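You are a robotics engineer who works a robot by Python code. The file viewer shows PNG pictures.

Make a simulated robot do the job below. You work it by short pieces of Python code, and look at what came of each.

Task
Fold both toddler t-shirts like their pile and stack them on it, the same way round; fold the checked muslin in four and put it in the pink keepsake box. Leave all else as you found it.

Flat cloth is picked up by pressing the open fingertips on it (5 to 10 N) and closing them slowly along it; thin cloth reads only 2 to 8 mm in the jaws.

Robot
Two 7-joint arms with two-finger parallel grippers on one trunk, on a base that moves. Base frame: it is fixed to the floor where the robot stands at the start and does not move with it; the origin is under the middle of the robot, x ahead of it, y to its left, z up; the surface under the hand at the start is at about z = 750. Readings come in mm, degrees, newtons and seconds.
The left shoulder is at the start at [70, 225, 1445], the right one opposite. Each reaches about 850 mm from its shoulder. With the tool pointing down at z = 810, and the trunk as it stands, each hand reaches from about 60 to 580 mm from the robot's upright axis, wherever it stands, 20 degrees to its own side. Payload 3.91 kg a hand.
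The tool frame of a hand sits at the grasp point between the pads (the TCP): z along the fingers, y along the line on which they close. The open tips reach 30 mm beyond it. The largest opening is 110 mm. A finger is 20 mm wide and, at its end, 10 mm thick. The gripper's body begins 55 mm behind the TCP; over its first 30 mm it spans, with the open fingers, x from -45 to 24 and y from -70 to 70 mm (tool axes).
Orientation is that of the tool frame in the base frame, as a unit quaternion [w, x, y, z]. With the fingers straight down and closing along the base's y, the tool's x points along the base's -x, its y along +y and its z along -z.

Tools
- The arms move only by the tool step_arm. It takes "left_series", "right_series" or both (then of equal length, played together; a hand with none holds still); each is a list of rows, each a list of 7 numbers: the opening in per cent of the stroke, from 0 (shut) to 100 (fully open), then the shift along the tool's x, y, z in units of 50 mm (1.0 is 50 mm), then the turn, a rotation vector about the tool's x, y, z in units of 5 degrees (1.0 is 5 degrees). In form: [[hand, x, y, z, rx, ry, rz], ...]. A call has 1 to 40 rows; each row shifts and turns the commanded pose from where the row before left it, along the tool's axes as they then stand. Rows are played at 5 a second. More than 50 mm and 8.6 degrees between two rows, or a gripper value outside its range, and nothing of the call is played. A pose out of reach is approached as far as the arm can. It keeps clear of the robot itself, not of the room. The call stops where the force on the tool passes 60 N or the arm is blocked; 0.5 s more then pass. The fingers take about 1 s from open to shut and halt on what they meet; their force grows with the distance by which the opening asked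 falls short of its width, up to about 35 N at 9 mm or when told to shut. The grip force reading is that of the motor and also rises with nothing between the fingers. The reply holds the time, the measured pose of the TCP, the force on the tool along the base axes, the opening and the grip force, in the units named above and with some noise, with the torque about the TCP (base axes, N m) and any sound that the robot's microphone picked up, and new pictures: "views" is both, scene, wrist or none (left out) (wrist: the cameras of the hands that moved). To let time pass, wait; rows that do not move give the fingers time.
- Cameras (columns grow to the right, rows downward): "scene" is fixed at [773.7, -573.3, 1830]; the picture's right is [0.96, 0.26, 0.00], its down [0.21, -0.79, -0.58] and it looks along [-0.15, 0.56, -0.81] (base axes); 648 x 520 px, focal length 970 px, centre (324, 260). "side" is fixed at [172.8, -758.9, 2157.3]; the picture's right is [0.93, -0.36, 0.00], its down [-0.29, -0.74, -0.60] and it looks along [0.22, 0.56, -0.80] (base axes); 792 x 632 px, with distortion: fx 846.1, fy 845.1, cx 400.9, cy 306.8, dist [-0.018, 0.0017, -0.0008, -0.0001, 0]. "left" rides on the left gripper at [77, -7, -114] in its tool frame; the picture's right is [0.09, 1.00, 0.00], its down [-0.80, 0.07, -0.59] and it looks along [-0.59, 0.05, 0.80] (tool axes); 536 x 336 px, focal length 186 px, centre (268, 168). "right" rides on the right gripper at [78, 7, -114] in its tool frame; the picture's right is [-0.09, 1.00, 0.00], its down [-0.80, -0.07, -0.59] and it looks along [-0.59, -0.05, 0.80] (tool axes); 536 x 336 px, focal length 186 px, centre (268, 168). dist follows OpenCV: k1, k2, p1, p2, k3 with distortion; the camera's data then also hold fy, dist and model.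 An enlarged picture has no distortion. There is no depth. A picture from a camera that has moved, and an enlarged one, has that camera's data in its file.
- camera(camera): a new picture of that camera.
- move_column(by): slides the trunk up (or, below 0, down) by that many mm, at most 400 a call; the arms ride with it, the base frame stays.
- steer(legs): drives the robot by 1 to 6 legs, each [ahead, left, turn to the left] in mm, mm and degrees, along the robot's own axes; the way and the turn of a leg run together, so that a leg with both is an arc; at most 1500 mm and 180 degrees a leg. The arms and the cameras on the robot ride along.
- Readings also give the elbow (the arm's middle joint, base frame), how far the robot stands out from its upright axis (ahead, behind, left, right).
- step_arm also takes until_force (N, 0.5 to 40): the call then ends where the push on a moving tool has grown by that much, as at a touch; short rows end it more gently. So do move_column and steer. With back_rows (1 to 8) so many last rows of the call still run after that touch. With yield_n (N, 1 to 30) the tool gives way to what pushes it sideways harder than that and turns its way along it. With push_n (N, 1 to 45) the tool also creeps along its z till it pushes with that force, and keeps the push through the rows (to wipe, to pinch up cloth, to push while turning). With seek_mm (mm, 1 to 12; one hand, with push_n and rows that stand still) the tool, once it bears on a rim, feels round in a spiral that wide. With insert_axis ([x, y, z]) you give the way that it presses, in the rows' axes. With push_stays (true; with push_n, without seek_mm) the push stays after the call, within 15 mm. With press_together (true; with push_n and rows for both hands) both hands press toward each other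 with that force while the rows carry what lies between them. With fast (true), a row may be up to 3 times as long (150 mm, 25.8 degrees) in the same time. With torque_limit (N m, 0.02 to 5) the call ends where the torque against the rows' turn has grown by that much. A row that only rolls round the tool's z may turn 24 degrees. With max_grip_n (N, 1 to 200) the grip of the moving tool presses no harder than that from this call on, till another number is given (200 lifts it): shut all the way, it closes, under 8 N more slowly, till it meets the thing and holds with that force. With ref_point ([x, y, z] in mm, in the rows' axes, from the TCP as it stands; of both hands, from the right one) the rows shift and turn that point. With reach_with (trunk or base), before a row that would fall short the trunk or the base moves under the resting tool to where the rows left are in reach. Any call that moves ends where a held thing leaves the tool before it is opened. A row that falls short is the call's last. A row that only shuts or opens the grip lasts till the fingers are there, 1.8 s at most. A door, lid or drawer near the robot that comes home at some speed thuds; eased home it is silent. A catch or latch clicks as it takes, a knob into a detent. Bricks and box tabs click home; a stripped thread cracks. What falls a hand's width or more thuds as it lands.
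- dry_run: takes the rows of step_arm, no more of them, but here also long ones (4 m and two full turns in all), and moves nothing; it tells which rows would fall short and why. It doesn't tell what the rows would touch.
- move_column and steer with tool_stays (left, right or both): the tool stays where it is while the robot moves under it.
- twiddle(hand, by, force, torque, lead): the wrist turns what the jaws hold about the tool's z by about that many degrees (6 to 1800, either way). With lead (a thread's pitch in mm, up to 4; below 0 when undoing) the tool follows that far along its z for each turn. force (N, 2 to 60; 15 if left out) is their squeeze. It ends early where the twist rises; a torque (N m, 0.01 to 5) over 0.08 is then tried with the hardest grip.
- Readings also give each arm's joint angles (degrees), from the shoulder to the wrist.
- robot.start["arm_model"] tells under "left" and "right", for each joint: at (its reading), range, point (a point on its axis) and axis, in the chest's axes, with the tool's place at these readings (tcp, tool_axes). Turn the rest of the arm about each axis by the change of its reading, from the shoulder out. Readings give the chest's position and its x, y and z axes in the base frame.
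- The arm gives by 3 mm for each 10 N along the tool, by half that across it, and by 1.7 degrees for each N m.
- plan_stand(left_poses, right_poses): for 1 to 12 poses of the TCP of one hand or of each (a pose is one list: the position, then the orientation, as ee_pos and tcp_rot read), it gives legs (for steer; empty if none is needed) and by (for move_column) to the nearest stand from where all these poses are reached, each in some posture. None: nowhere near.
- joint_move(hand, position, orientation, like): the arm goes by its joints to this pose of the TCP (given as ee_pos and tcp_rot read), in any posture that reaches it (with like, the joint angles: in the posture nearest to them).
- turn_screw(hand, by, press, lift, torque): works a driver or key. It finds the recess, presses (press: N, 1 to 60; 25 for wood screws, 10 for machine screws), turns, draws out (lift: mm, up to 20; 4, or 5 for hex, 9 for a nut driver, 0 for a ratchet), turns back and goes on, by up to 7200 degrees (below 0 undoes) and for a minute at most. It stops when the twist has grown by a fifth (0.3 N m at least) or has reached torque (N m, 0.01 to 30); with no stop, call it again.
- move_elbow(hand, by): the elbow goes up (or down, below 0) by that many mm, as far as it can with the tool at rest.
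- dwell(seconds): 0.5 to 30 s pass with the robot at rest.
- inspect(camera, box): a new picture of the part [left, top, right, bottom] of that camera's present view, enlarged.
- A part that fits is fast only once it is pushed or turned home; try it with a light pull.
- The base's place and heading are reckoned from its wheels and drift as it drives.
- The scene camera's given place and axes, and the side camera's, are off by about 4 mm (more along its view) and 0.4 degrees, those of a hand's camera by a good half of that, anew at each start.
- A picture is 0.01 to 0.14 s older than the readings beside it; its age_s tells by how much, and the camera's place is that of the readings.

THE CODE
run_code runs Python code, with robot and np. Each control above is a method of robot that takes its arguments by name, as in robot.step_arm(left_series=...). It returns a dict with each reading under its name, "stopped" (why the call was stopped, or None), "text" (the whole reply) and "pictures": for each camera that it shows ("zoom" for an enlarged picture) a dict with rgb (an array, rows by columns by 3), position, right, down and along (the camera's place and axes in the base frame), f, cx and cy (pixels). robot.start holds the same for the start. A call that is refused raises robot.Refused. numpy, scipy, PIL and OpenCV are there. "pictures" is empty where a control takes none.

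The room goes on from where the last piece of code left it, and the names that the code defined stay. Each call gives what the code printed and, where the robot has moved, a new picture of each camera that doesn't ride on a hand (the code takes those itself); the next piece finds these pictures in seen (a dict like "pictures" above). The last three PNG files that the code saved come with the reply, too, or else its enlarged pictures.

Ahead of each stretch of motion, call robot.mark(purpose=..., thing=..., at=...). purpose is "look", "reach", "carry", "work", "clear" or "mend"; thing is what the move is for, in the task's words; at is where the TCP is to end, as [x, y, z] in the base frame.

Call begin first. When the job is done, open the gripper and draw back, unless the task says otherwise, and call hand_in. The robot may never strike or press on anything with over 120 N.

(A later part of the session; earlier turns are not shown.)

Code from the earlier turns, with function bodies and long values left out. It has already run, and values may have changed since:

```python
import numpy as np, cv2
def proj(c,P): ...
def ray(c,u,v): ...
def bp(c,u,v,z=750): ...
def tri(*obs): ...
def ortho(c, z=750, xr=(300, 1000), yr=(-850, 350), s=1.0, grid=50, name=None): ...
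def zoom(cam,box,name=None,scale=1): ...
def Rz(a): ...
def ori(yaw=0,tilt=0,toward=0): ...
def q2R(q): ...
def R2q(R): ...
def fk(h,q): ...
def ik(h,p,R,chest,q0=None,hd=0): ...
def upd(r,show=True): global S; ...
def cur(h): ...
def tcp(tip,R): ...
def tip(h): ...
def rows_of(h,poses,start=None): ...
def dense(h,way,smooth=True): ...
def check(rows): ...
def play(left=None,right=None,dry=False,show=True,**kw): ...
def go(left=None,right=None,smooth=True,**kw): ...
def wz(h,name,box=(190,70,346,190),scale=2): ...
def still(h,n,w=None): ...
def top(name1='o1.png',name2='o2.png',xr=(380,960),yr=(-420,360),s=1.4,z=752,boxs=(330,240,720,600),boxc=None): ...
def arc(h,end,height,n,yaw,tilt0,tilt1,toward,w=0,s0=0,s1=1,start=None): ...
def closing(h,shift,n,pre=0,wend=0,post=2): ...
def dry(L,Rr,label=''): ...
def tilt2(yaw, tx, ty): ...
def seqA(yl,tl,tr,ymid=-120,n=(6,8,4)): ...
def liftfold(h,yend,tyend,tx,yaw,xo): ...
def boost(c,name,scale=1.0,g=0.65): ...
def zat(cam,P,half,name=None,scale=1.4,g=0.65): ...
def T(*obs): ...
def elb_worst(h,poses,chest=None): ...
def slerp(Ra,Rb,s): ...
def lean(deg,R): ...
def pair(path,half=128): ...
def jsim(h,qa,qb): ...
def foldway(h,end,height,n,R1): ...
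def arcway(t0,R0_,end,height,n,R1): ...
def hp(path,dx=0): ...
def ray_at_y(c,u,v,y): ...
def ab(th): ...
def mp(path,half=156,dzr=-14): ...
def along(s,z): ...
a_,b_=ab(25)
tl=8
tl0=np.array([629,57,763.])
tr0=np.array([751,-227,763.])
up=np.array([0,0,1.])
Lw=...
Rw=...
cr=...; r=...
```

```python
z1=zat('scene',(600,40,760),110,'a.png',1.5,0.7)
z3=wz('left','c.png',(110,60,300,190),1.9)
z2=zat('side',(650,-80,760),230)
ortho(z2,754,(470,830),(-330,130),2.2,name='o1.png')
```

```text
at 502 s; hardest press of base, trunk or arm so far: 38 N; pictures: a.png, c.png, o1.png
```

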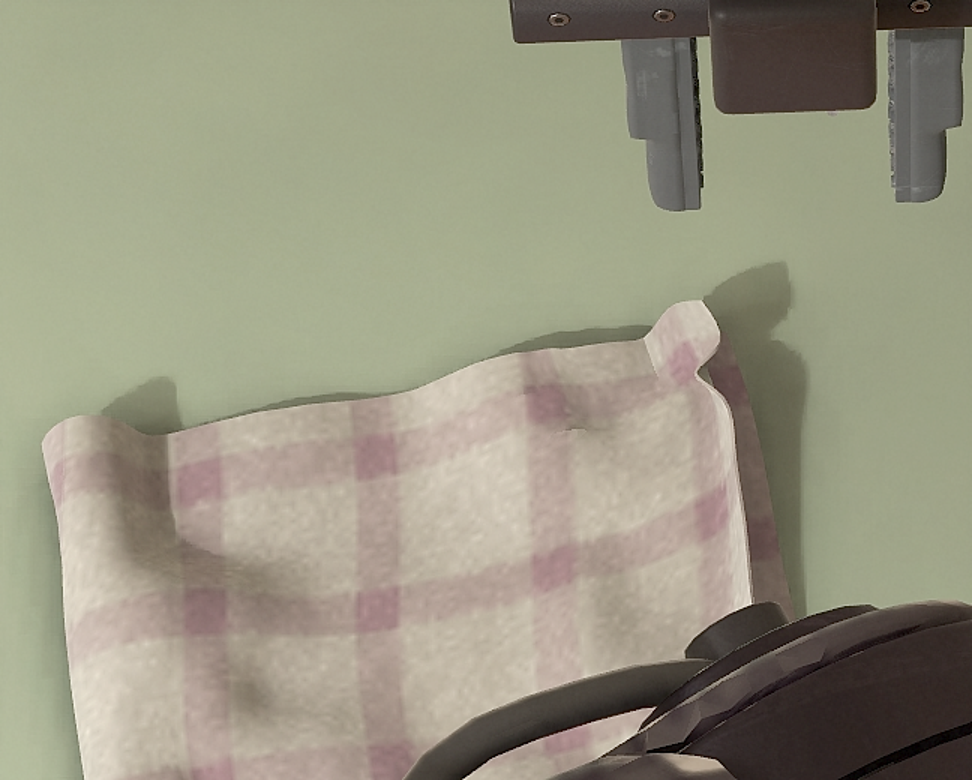

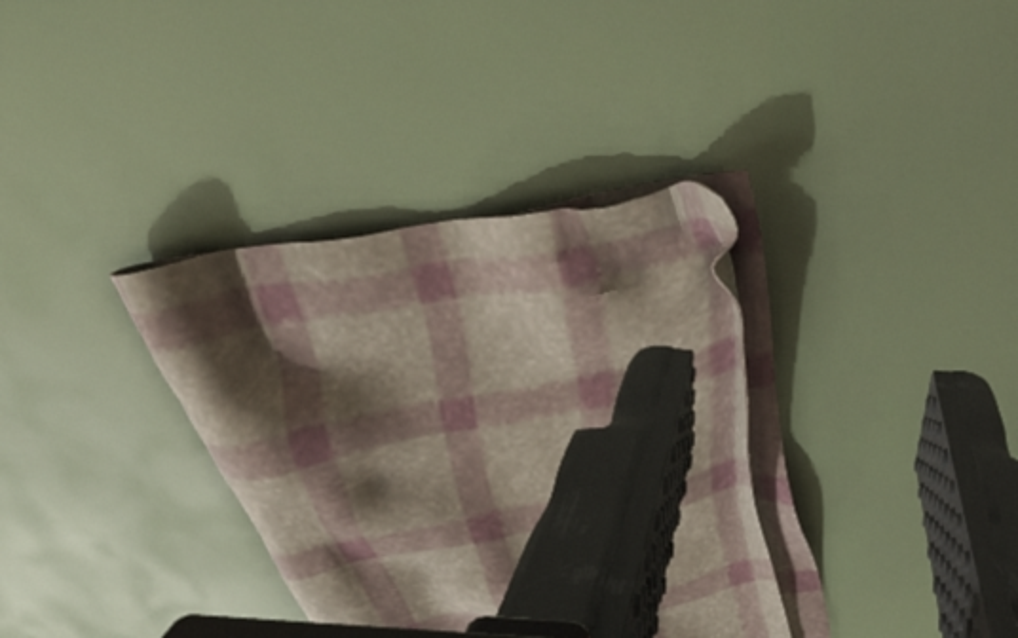

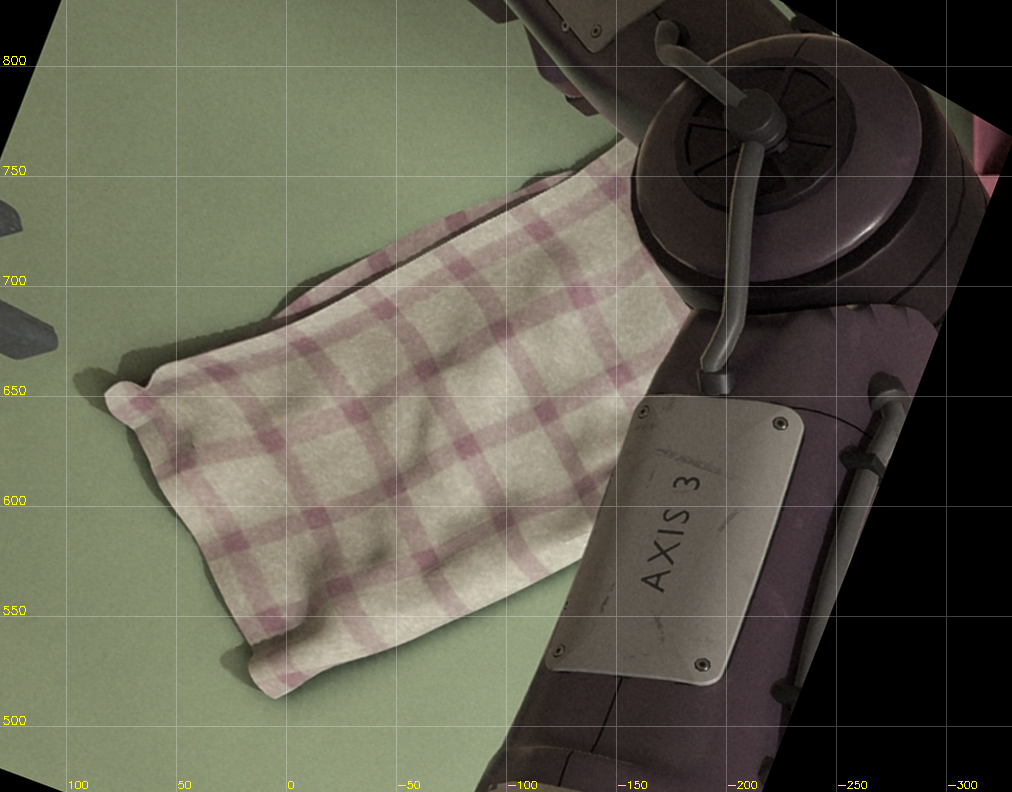

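```python
zr=wz('right',None,(220,20,440,200),1.0) if False else zoom('right',(200,20,470,200))
ortho(zr,754,(520,850),(-380,-20),2.6,name='o2.png')
zl=zoom('left',(80,40,350,210))
ortho(zl,754,(460,760),(-200,140),2.6,name='o1.png')
```

```text
at 502 s; hardest press of base, trunk or arm so far: 38 N; pictures: o2.png, o1.png
```

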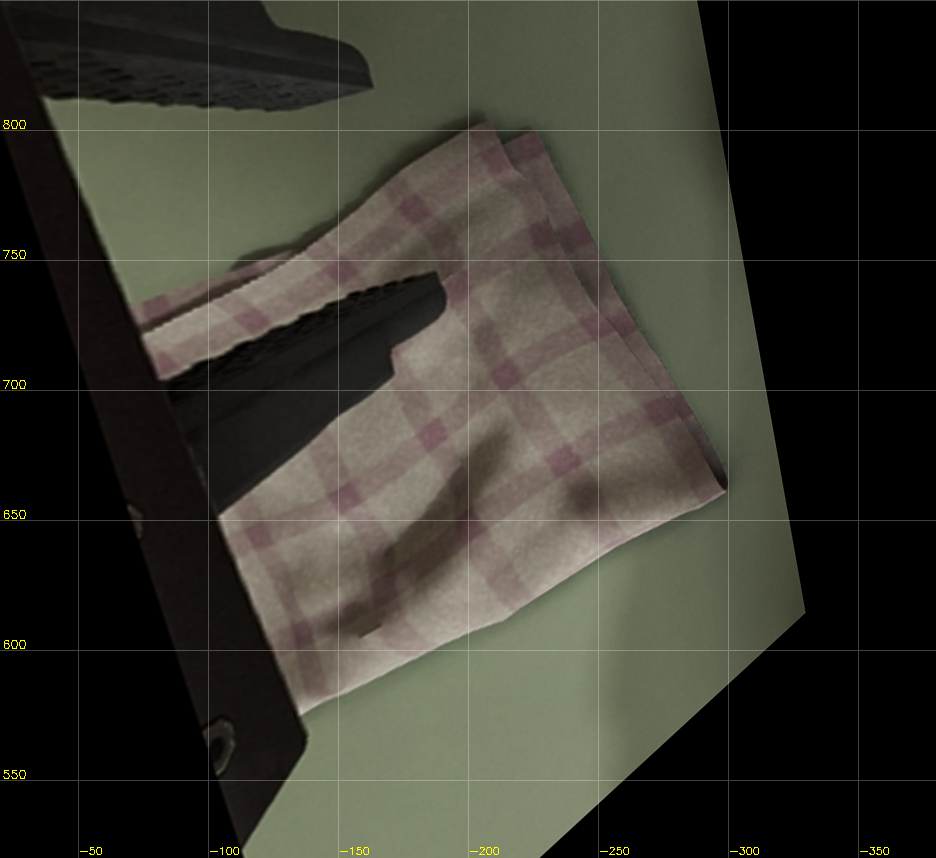

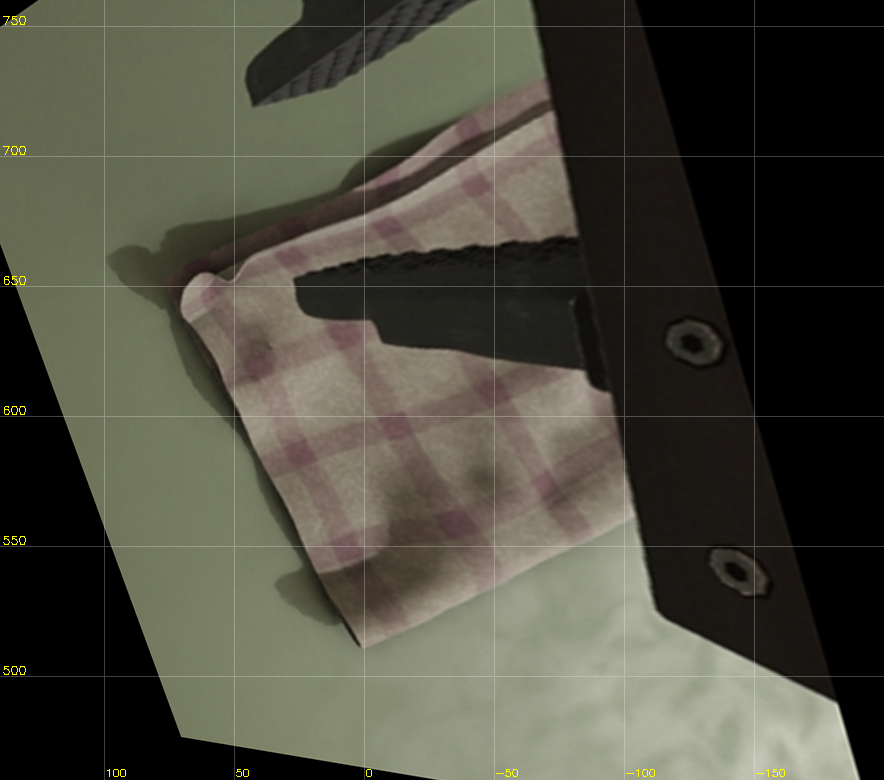

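```python
a_,b_=ab(27)
PL=np.array([704,-78,0.]);PR=np.array([598,-139,0.])
print(np.linalg.norm(PL-PR),np.degrees(np.arctan2(*(PL-PR)[1::-1])))
RL=ori(-153,0,0);RR=ori(27,0,0)
Lw=[((700,0,840),ori(-120,0,0),40,6),(PL+[0,0,800],RL,40,5),(PL+[0,0,768],RL,40,2)]
Rw=[((670,-190,840),ori(60,0,0),40,6),(PR+[0,0,800],RR,40,5),(PR+[0,0,768],RR,40,2)]
r=dry(Lw,Rw);print(r['text'])
print(elb_worst('left',dense('left',Lw)),elb_worst('right',dense('right',Rw)))
print(robot.start['arm_model']['left'])
```

```text
122.29881438509533 29.919208688557507
 -> every row is in reach
every row is in reach
[-2, 7, 16, 26, 36, 47, 59, 73, 87, 102, 115, 124, 132] [131, 128, 126, 124, 122, 122, 124, 128, 133, 138, 144, 149, 154]
{'at': [-24.61, 4.52, -8.35, 120.59, 5.45, -95.45, 3.83], 'range': [[-66.0, 170.0], [-23.0, 147.0], [-147.0, 147.0], [2.0, 144.0], [-84.0, 84.0], [-115.0, 115.0], [-172.0, 172.0]], 'point': [[66.9, 154.6, 0.4], [66.9, 224.6, 0.4], [29.7, 231.7, -81.2], [-39.1, 245.4, -280.2], [242.5, 198.3, -271.7], [317.0, 193.1, -264.2], [317.3, 193.1, -319.2]], 'axis': [[0.0, -1.0, -0.0003], [0.9101, 0.0001, -0.4145], [0.4132, -0.0791, 0.9072], [-0.1645, -0.9863, -0.011], [-0.1, 0.0056, 0.995], [-0.0705, -0.9975, -0.0015], [-0.0054, -0.0011, 1.0]], 'slides': [False, False, False, False, False, False, False], 'tcp': [318.0, 193.3, -454.2], 'tool_axes': [[-1.0, 0.0037, -0.0054], [0.0037, 1.0, 0.0012], [0.0054, 0.0011, -1.0]]}
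at 502 s; hardest press of base, trunk or arm so far: 38 N; pictures: scene, side
```

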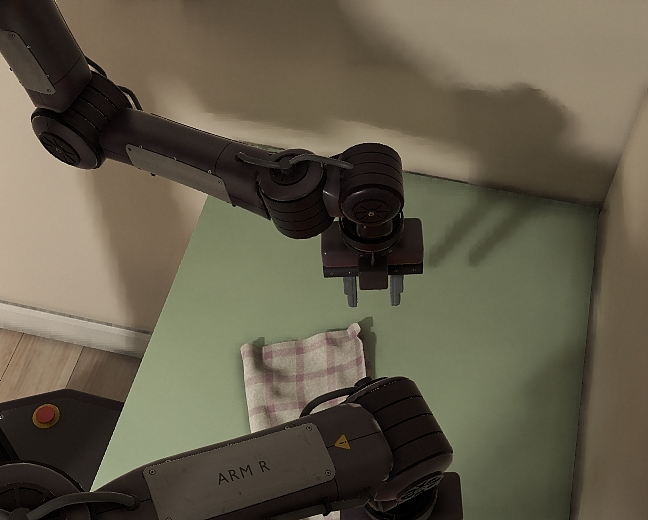

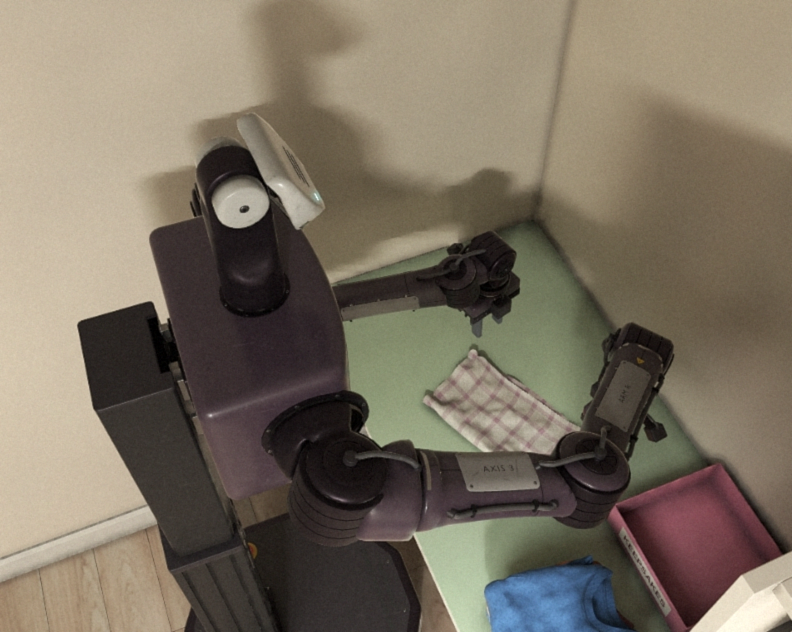

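```python
for base,hd,cz in [((200,-190),-20,1280),((205,-205),-15,1280),((205,-190),-20,1308)]:
    ch=np.array([base[0],base[1],cz],float)+Rz(hd)@np.array([4,0,0])
    print(base,hd,cz)
    for (x,z,tl) in [(860,990,40),(905,915,42),(840,830,25),(772,762,10),(772,762,3)]:
        o=[]
        for h,y,yaw,q0 in (('left',-381,-90,[20,0,-13,70,20,-80,-60]),('right',-503,90,[20,0,-13,70,-20,-80,60])):
            R=ori(yaw,tl,0);o.append(ik(h,tcp(np.array([x,y,z],float),R),R,ch,q0,hd))
        print('  ',x,z,tl,[(a.astype(int).tolist(),b,c.astype(int).tolist()) for a,b,c in o])
RL=ori(-151,0,0);RR=ori(29,0,0)
Lw=[((700,0,840),ori(-120,0,0),40,6),(PL+[0,0,800],RL,40,5),(PL+[0,0,776],RL,40,2)]
Rw=[((670,-190,840),ori(60,0,0),40,6),(PR+[0,0,800],RR,40,5),(PR+[0,0,776],RR,40,2)]
r=dry(Lw,Rw)
if 'every row' in r['text']:
    robot.mark(purpose='reach',thing='checked muslin (middle line, second fold)',at=[704,-78,781])
    r=go(Lw,Rw);print(r['text'][:300])
    print(tip('left'),tip('right'))
    zl=zoom('left',(130,40,400,210));ortho(zl,753,(620,780),(-170,10),5,grid=20,name='o1.png')
    zr=zoom('right',(130,40,400,210));ortho(zr,753,(520,680),(-230,-50),5,grid=20,name='o2.png')
```

```text
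(200, -190) -20 1280
   860 990 40 [([45, 2, -49, 74, 26, -86, -52], 0.0, [550, -81, 1076]), ([54, 17, -39, 68, -53, -48, -21], 0.0, [393, -579, 1120])]
   905 915 42 [([43, -4, -43, 55, 29, -67, -58], 0.0, [531, -111, 1072]), ([58, 12, -53, 48, -35, -33, -29], 0.0, [417, -556, 1133])]
   840 830 25 [([37, -9, -34, 52, 22, -72, -57], 0.0, [503, -122, 1055]), ([54, 7, -45, 39, -46, -42, -33], 0.0, [418, -534, 1117])]
   772 762 10 [([33, -14, -25, 46, 16, -74, -58], 0.0, [481, -137, 1049]), ([51, 3, -36, 29, -49, -52, -40], 0.0, [418, -512, 1105])]
   772 762 3 [([39, -16, -17, 37, 12, -77, -59], 0.0, [497, -153, 1070]), ([55, -5, -20, 16, -32, -63, -64], 0.1, [440, -484, 1125])]
(205, -205) -15 1280
   860 990 40 [([45, -2, -51, 72, 26, -84, -54], 0.0, [538, -87, 1077]), ([49, 22, -34, 76, -56, -51, -16], 0.0, [404, -598, 1107])]
   905 915 42 [([43, -8, -44, 53, 28, -65, -59], 0.0, [522, -118, 1076]), ([53, 20, -49, 60, -36, -38, -25], 0.0, [421, -586, 1116])]
   840 830 25 [([38, -12, -36, 49, 21, -70, -58], 0.0, [496, -129, 1061]), ([49, 15, -43, 52, -49, -45, -26], 0.0, [420, -565, 1098])]
   772 762 10 [([34, -17, -27, 43, 16, -73, -58], 0.0, [477, -144, 1055]), ([46, 11, -36, 42, -56, -52, -28], 0.0, [420, -542, 1085])]
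   772 762 3 [([41, -19, -20, 33, 11, -75, -59], 0.0, [495, -159, 1079]), ([51, 4, -27, 28, -53, -61, -40], 0.0, [447, -516, 1104])]
(205, -190) -20 1308
   860 990 40 [([42, 2, -50, 73, 29, -82, -53], 0.0, [546, -80, 1095]), ([52, 18, -42, 68, -49, -46, -22], 0.0, [389, -583, 1141])]
   905 915 42 [([41, -6, -42, 52, 30, -63, -58], 0.0, [528, -114, 1094]), ([57, 12, -56, 47, -32, -30, -29], 0.0, [419, -554, 1154])]
   840 830 25 [([36, -10, -33, 48, 21, -67, -57], 0.0, [503, -127, 1082]), ([53, 7, -48, 36, -42, -38, -34], 0.0, [421, -530, 1141])]
   772 762 10 [([34, -15, -24, 40, 15, -69, -57], 0.0, [486, -143, 1080]), ([51, 1, -36, 24, -43, -49, -46], 0.0, [424, -503, 1131])]
   772 762 3 [([41, -17, -16, 30, 11, -71, -57], 0.0, [507, -158, 1105]), ([54, -7, -15, 11, -18, -61, -79], 0.2, [446, -472, 1150])]
 -> every row is in reach
t 504.7 stopped: None
  left [703.5 -78.9 806. ] z [ 0.  0. -1.] x [0.88 0.48 0.  ] F [0.1, -0.3, 0.7] w 39.7 g 0.0 elb [363.0, 48.0, 1031.0] q [18, -6, -19, 69, -4, -88, -127]
  right [ 597.6 -139.1  805.9] z [-0. -0. -1.] x [-0.87 -0.49  0.  ] F [0.9, -0.8, 1.3] w 41.2 g 0.0 elb [509.0, -400.0, 1159.0] q [60, 10, -96, 74, -71, -25, 122]
  base [181.3, -139.9, 0.0] chest [186.1, -139.4, 1307.7]
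   ["left joints allow a turn about the tool's z of: [170.0, -20.0]", "right joints allow a turn about the tool's z of: [150.0, -170.0]", 'hardest press of base, trunk or arm so far: 38 N', 'stops so far: 2']
clock: 504.7
left_ee_pos: [703.5, -78.9, 806.0]
left_tcp_rot: [-0.001, 0.969, 0.248, 0.002]
left_ft_force: [0.1, -0.3, 0.7]
left_wrist_torque: [0.24, -0.06, 0.14]
left_gripper_width: 39.7
left_grip_force: 0.0
left_joint angles: [18.4, -5.9, -19.0, 68.6, -4.1, -87.6, -127.2]
left_elbow: [363.0, 48.0,
[703.6  -78.81 776.  ] [ 597.56 -139.17  775.9 ]
at 505 s; hardest press of base, trunk or arm so far: 38 N; pictures: scene, side, o1.png, o2.png
```

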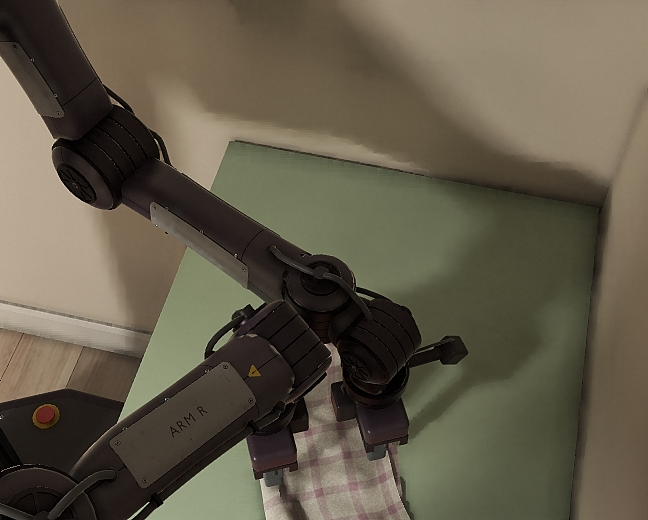

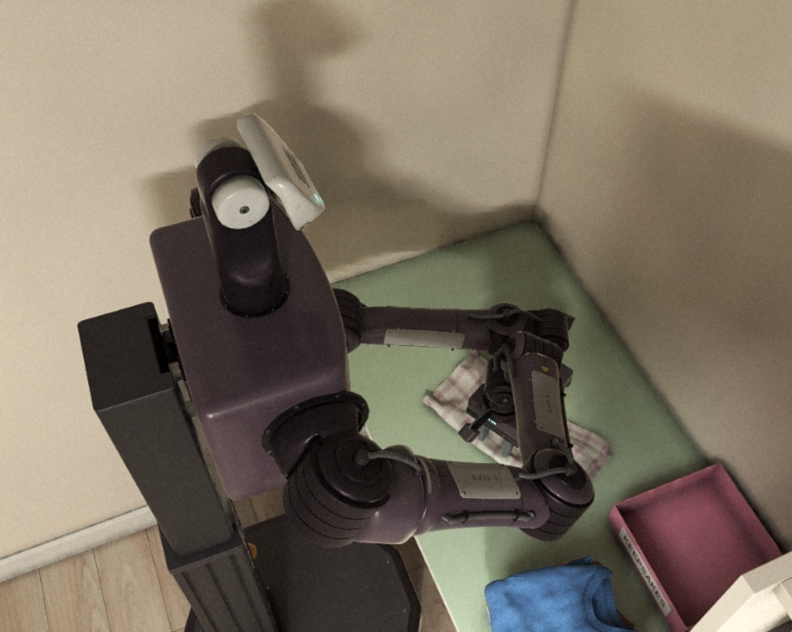

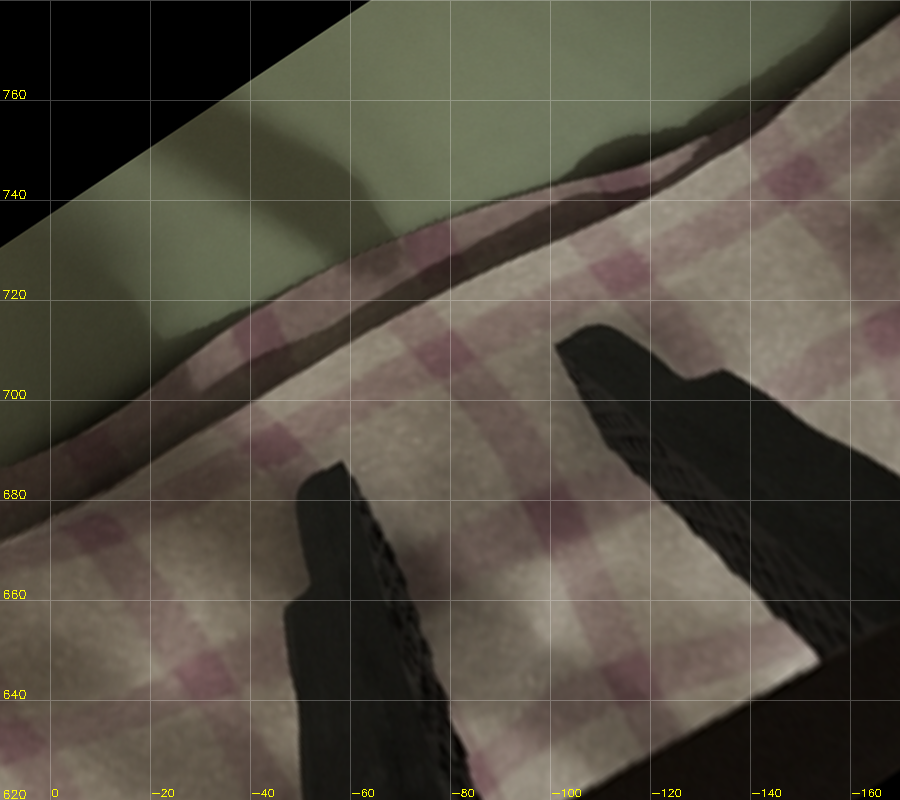

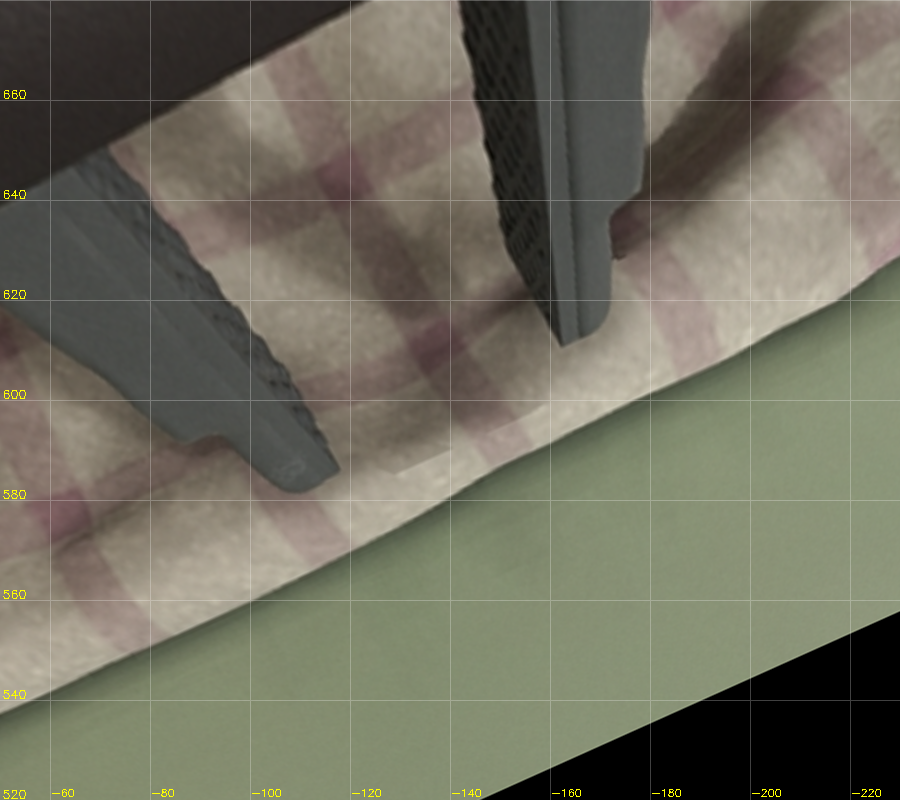

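```python
PL=np.array([706.5,-76.5,0.]);PR=np.array([596.5,-140,0.])
robot.mark(purpose='reach',thing='checked muslin (pinch middle line)',at=[706,-76,781])
r=go([(PL+[0,0,754],RL,42,3)],[(PR+[0,0,754],RR,42,3)],show=False)
print(tip('left'),tip('right'),cur('left')[1][:,2],cur('right')[1][:,2])
r=play(closing('left',(0,0,0),14,pre=4,post=3),closing('right',(0,0,0),14,pre=4,post=3),push_n=9)
print(tip('left'),tip('right'))
z1=zat('scene',(650,-108,770),120,'a.png',1.5,0.7)
z2=wz('left','b.png',(150,60,390,210),1.8)
z3=wz('right','c.png',(150,60,390,210),1.8)
```

```text
[706.55 -76.53 754.  ] [ 596.47 -139.1   754.1 ] [-0.    0.01 -1.  ] [ 0.    0.01 -1.  ]
t 520.1 stopped: None
  left [707.8 -77.3 781.2] z [ 0.  0. -1.] x [0.87 0.49 0.  ] F [1.3, 0.3, 9.0] w 2.0 g 34.8 elb [372.0, 47.0, 1035.0] q [20, -6, -18, 62, -5, -83, -126]
  right [ 597.3 -138.4  781.2] z [ 0.    0.01 -1.  ] x [-0.88 -0.48 -0.01] F [-0.1, -1.6, 10.0] w 1.7 g 35.0 elb [503.0, -394.0, 1147.0] q [58, 9, -96, 70, -67, -26, 118]
  base [181.3, -139.9, 0.0] chest [184.0, -139.7, 1307.8]
   ["left joints allow a turn about the tool's z of: [180.0, -20.0]", "right joints allow a turn about the tool's z of: [160.0, -170.0]", 'hardest press of base, trunk or arm so far: 38 N', 'stops so far: 2']
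[707.92 -77.27 751.2 ] [ 597.44 -138.24  751.2 ]
at 520 s; hardest press of base, trunk or arm so far: 38 N; pictures: scene, side, a.png, b.png, c.png
```

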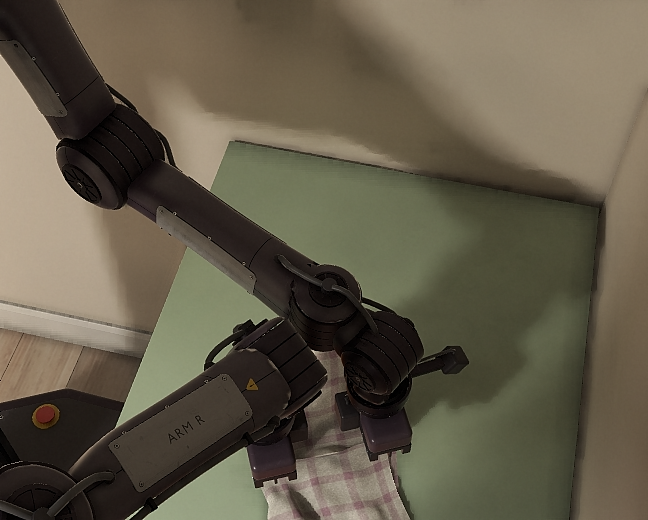

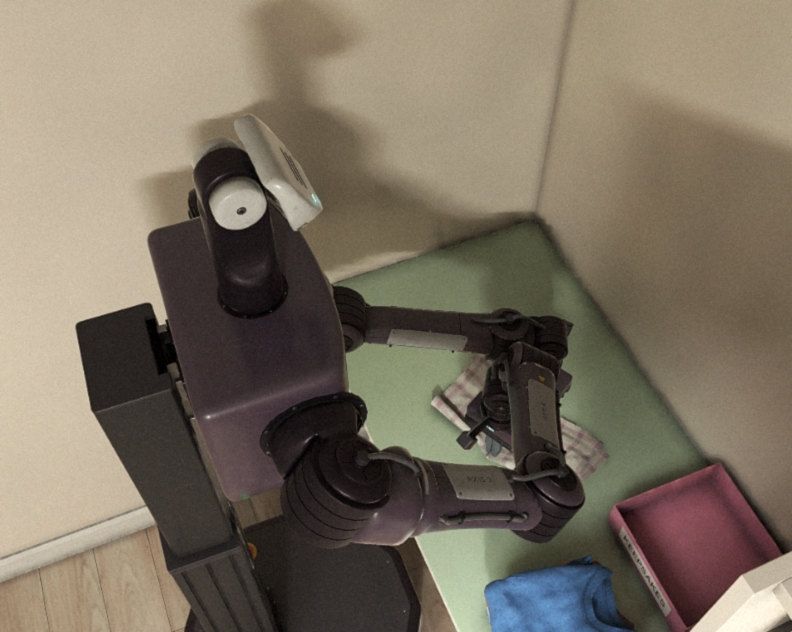

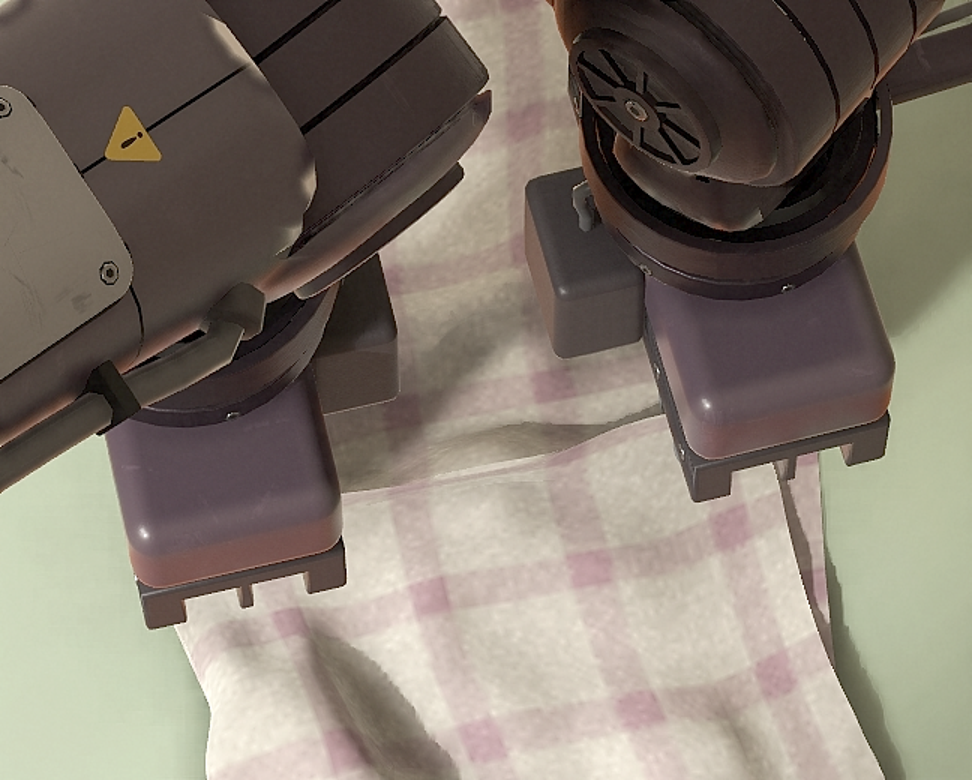

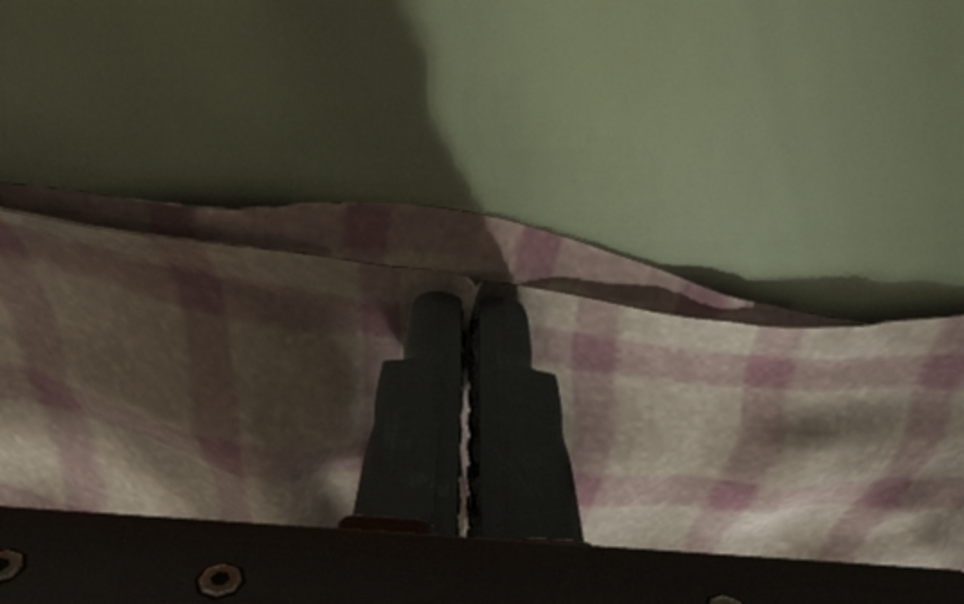

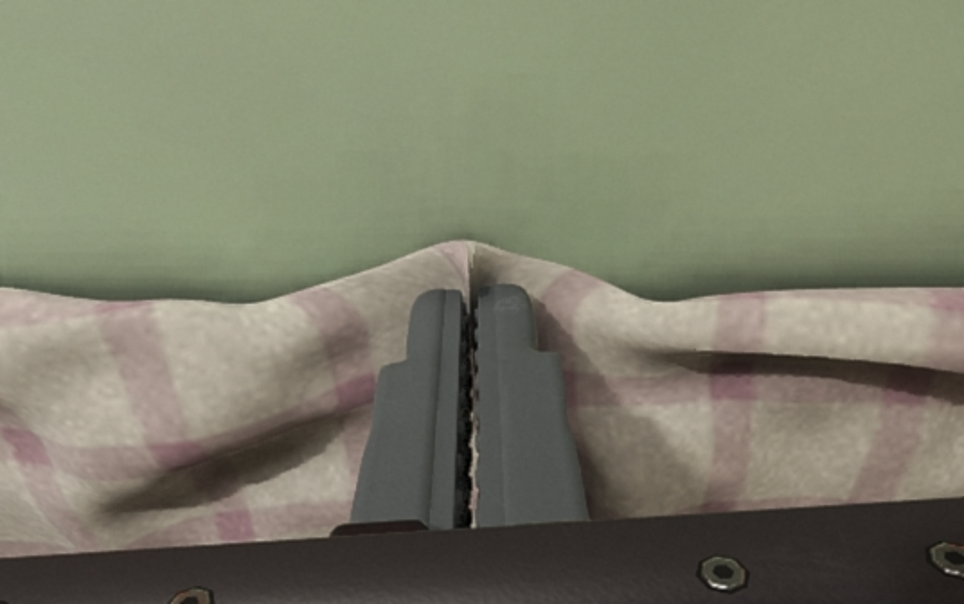

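```python
a_,b_=ab(29)
t0=tip('left');print(t0)
robot.mark(purpose='mend',thing='checked muslin (left pinch took only the top layer)',at=[725,-67,792])
r=go([(t0+[0,0,-0.6],None,0,1),(t0+[0,0,-0.6],None,42,7),(t0+[0,0,8],RL,42,2),(t0+18*b_+[0,0,14],RL,42,2)],None,smooth=False)
print(tip('left'))
zl=zoom('left',(130,60,400,230));ortho(zl,752,(660,790),(-150,10),6,grid=10,name='o1.png');boost(zl,'b.png',1.8,0.65)
z1=zat('scene',(690,-108,760),110,'a.png',1.5,0.7)
```

```text
[707.92 -77.27 751.2 ]
t 523.5 stopped: None
  left [722.  -67.5 790.8] z [-0.  0. -1.] x [ 0.87  0.49 -0.  ] F [0.9, 0.6, -0.7] w 42.3 g 0.0 elb [383.0, 47.0, 1040.0] q [23, -6, -16, 61, -6, -84, -127]
  right [ 597.5 -138.2  781.2] z [ 0.  0. -1.] x [-0.88 -0.48 -0.  ] F [-0.6, -2.2, 10.0] w 1.7 g 35.1 elb [503.0, -394.0, 1147.0] q [58, 9, -96, 70, -67, -26, 119]
  base [181.3, -139.9, 0.0] chest [185.2, -139.5, 1307.7]
   ["left joints allow a turn about the tool's z of: [180.0, -30.0]", 'hardest press of base, trunk or arm so far: 38 N', 'stops so far: 2']
[721.85 -67.41 760.8 ]
at 524 s; hardest press of base, trunk or arm so far: 38 N; pictures: scene, side, o1.png, b.png, a.png
```

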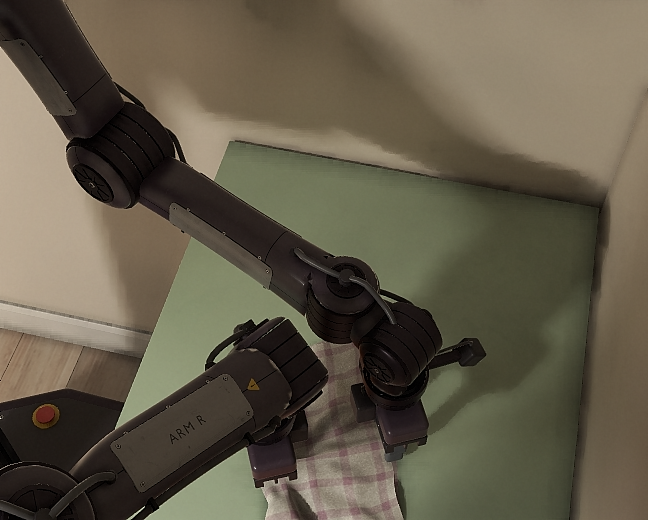

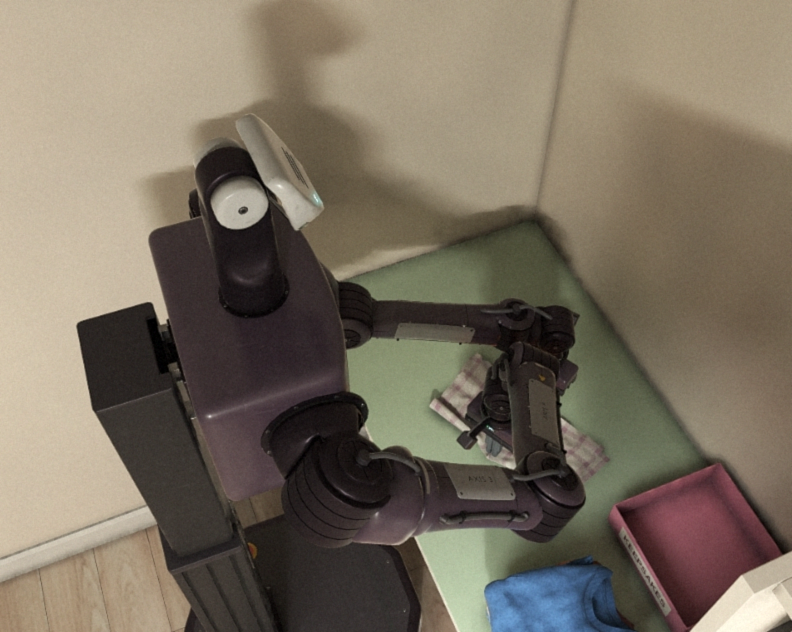

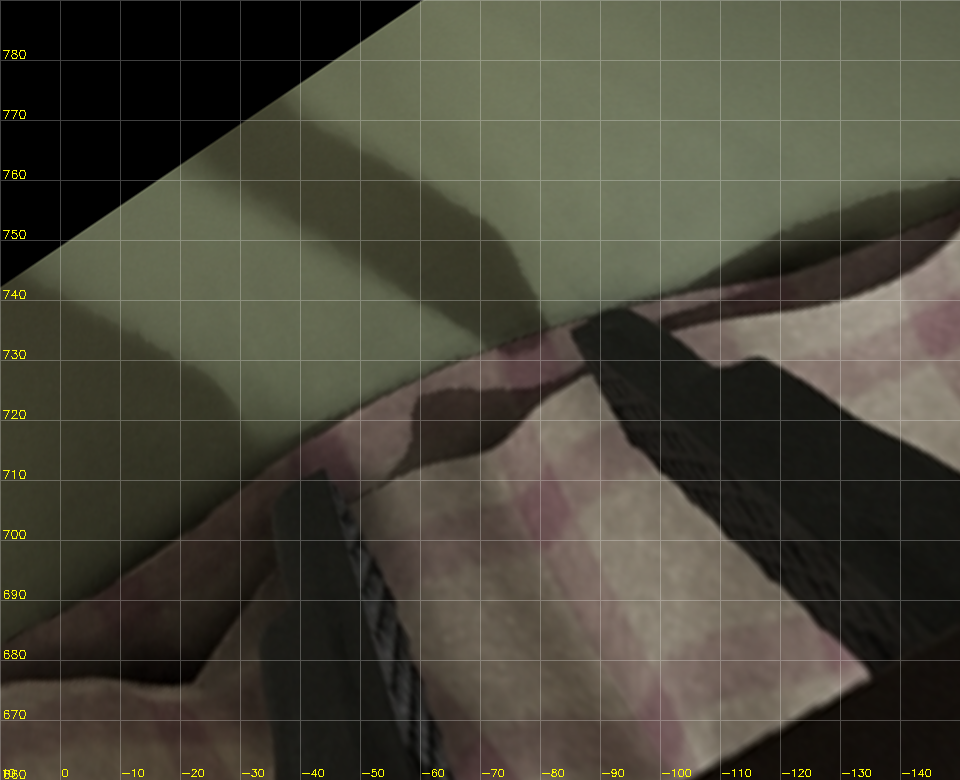

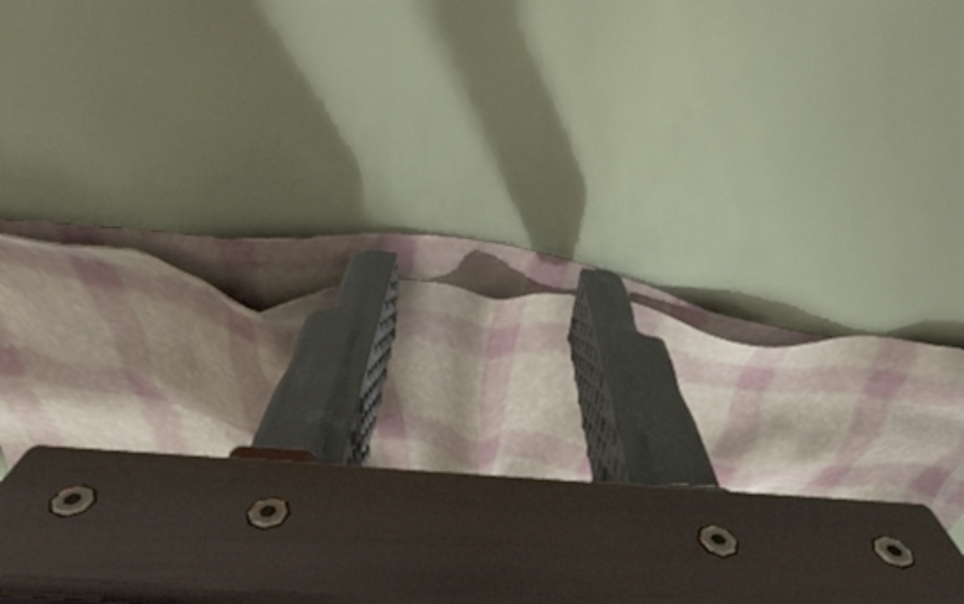

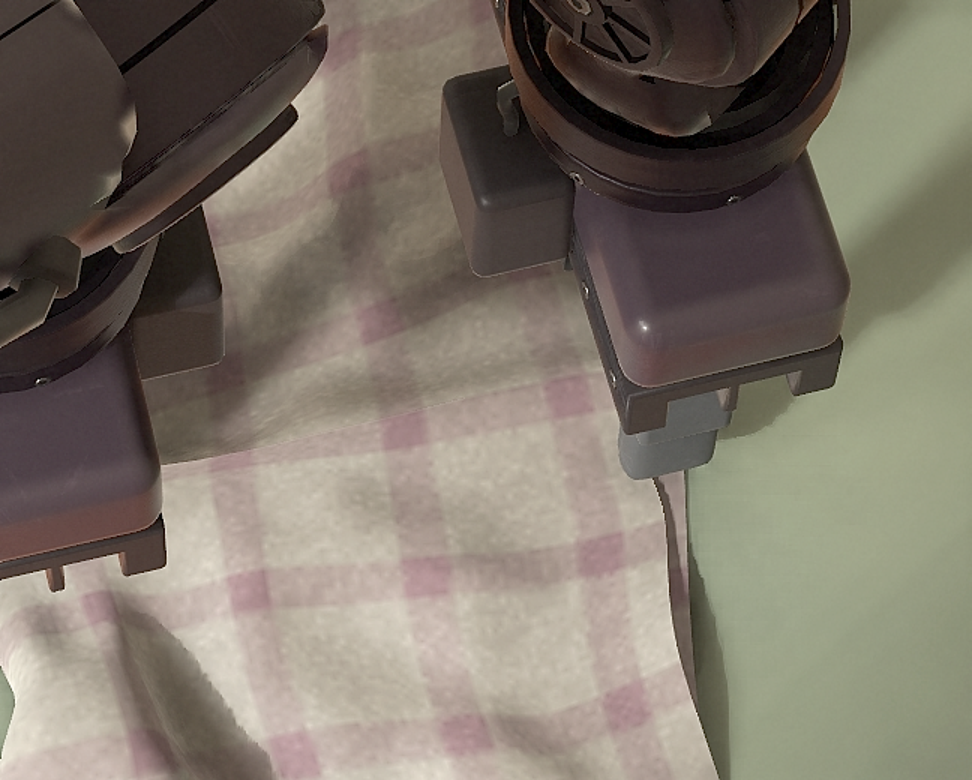

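```python
PL=np.array([725,-71.5,0.]);RL=ori(-156,0,0)
robot.mark(purpose='mend',thing='checked muslin (pinch the lower layer at the middle line)',at=[725,-71,781])
r=go([(PL+[0,0,754],RL,39,2)],None,show=False)
print(tip('left'),cur('left')[1][:,2])
r=play(closing('left',(0,0,0),14,pre=3,post=3),None,push_n=9)
print(tip('left'))
z2=wz('left','b.png',(150,60,390,210),1.8)
z1=zat('scene',(690,-108,760),110,'a.png',1.5,0.7)
```

```text
[724.83 -72.03 754.1 ] [ 0. -0. -1.]
t 529.5 stopped: None
  left [726.  -71.9 781.3] z [ 0.   -0.01 -1.  ] x [0.92 0.4  0.  ] F [1.3, 1.3, 9.2] w 1.7 g 35.0 elb [391.0, 47.0, 1044.0] q [24, -6, -16, 57, -9, -81, -129]
  right [ 597.3 -138.3  781.2] z [ 0.    0.01 -1.  ] x [-0.88 -0.48 -0.01] F [0.0, -2.0, 9.7] w 1.7 g 35.0 elb [503.0, -394.0, 1147.0] q [58, 9, -96, 70, -67, -26, 118]
  base [181.3, -139.9, 0.0] chest [183.9, -139.5, 1307.7]
   ["left joints allow a turn about the tool's z of: [170.0, -30.0]", 'hardest press of base, trunk or arm so far: 38 N', 'stops so far: 2']
[726.1  -72.06 751.3 ]
at 530 s; hardest press of base, trunk or arm so far: 38 N; pictures: scene, side, b.png, a.png
```

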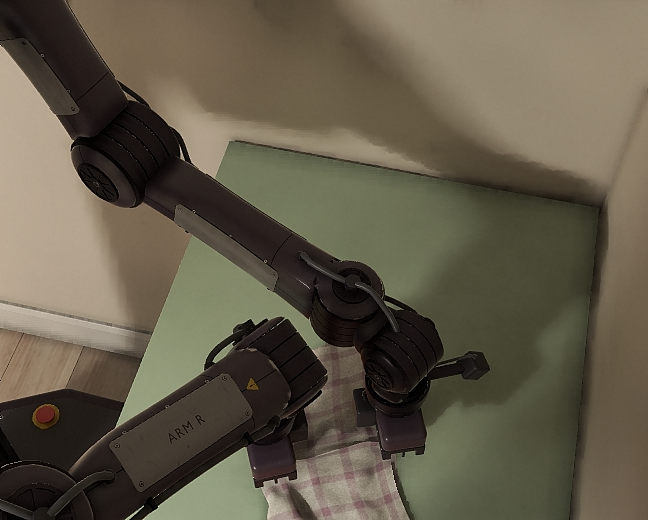

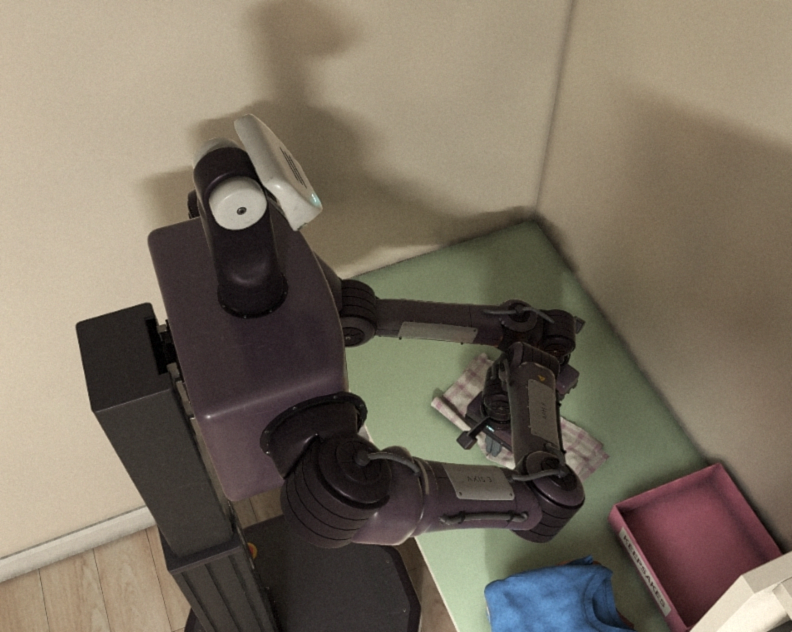

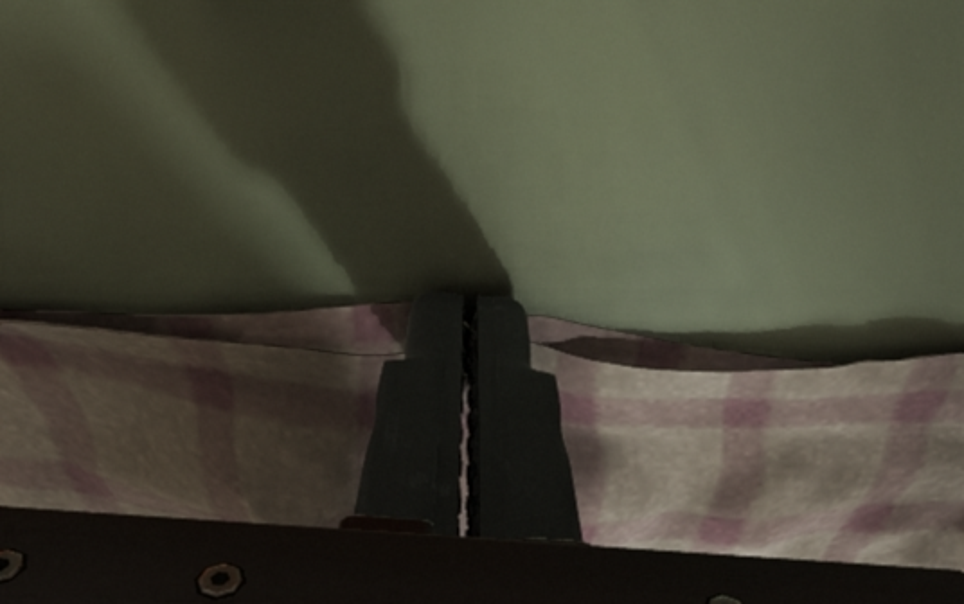

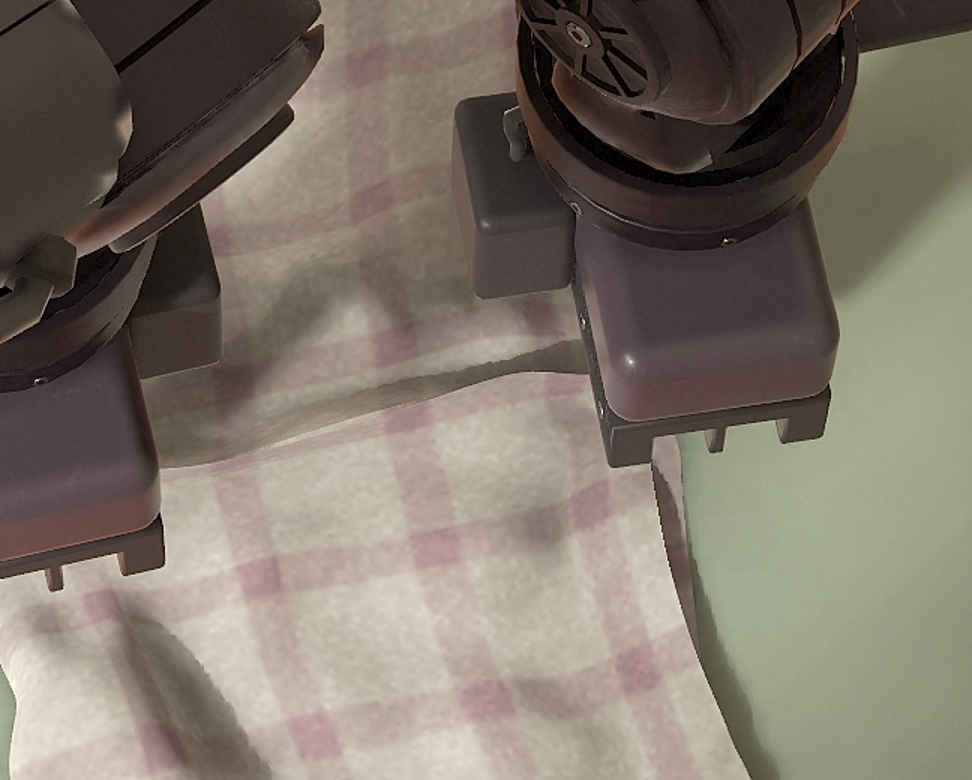

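```python
z2=wz('left','c.png',(215,105,305,165),1.8)
PL=np.array([726,-72,0.]);PR=np.array([597.5,-138.5,0.]);RL=ori(-154,0,0);RR=ori(28,0,0)
robot.mark(purpose='work',thing='checked muslin (second fold: lift by the middle line)',at=[726,-72,815])
r=go([(PL+[0,0,785],RL,0,5)],[(PR+[0,0,785],RR,0,5)],smooth=False)
z2=wz('left','b.png',(130,40,410,210),1.8)
z3=wz('right','a.png',(130,40,410,210),1.8)
```

```text
t 531.0 stopped: None
  left [725.2 -71.3 810. ] z [-0. -0. -1.] x [ 0.9   0.44 -0.  ] F [1.3, 1.2, -0.1] w 1.4 g 34.8 elb [384.0, 46.0, 1041.0] q [23, -6, -16, 63, -10, -87, -127]
  right [ 597.  -139.1  812.8] z [-0. -0. -1.] x [-0.88 -0.47  0.  ] F [1.0, -0.3, -0.6] w 1.7 g 34.8 elb [508.0, -402.0, 1158.0] q [60, 11, -94, 75, -73, -26, 123]
  base [181.3, -139.9, 0.0] chest [186.1, -139.5, 1307.6]
   ["left joints allow a turn about the tool's z of: [180.0, -40.0]", "right joints allow a turn about the tool's z of: [60.0, -330.0]", 'hardest press of base, trunk or arm so far: 38 N', 'stops so far: 2']
at 531 s; hardest press of base, trunk or arm so far: 38 N; pictures: scene, side, c.png, b.png, a.png
```

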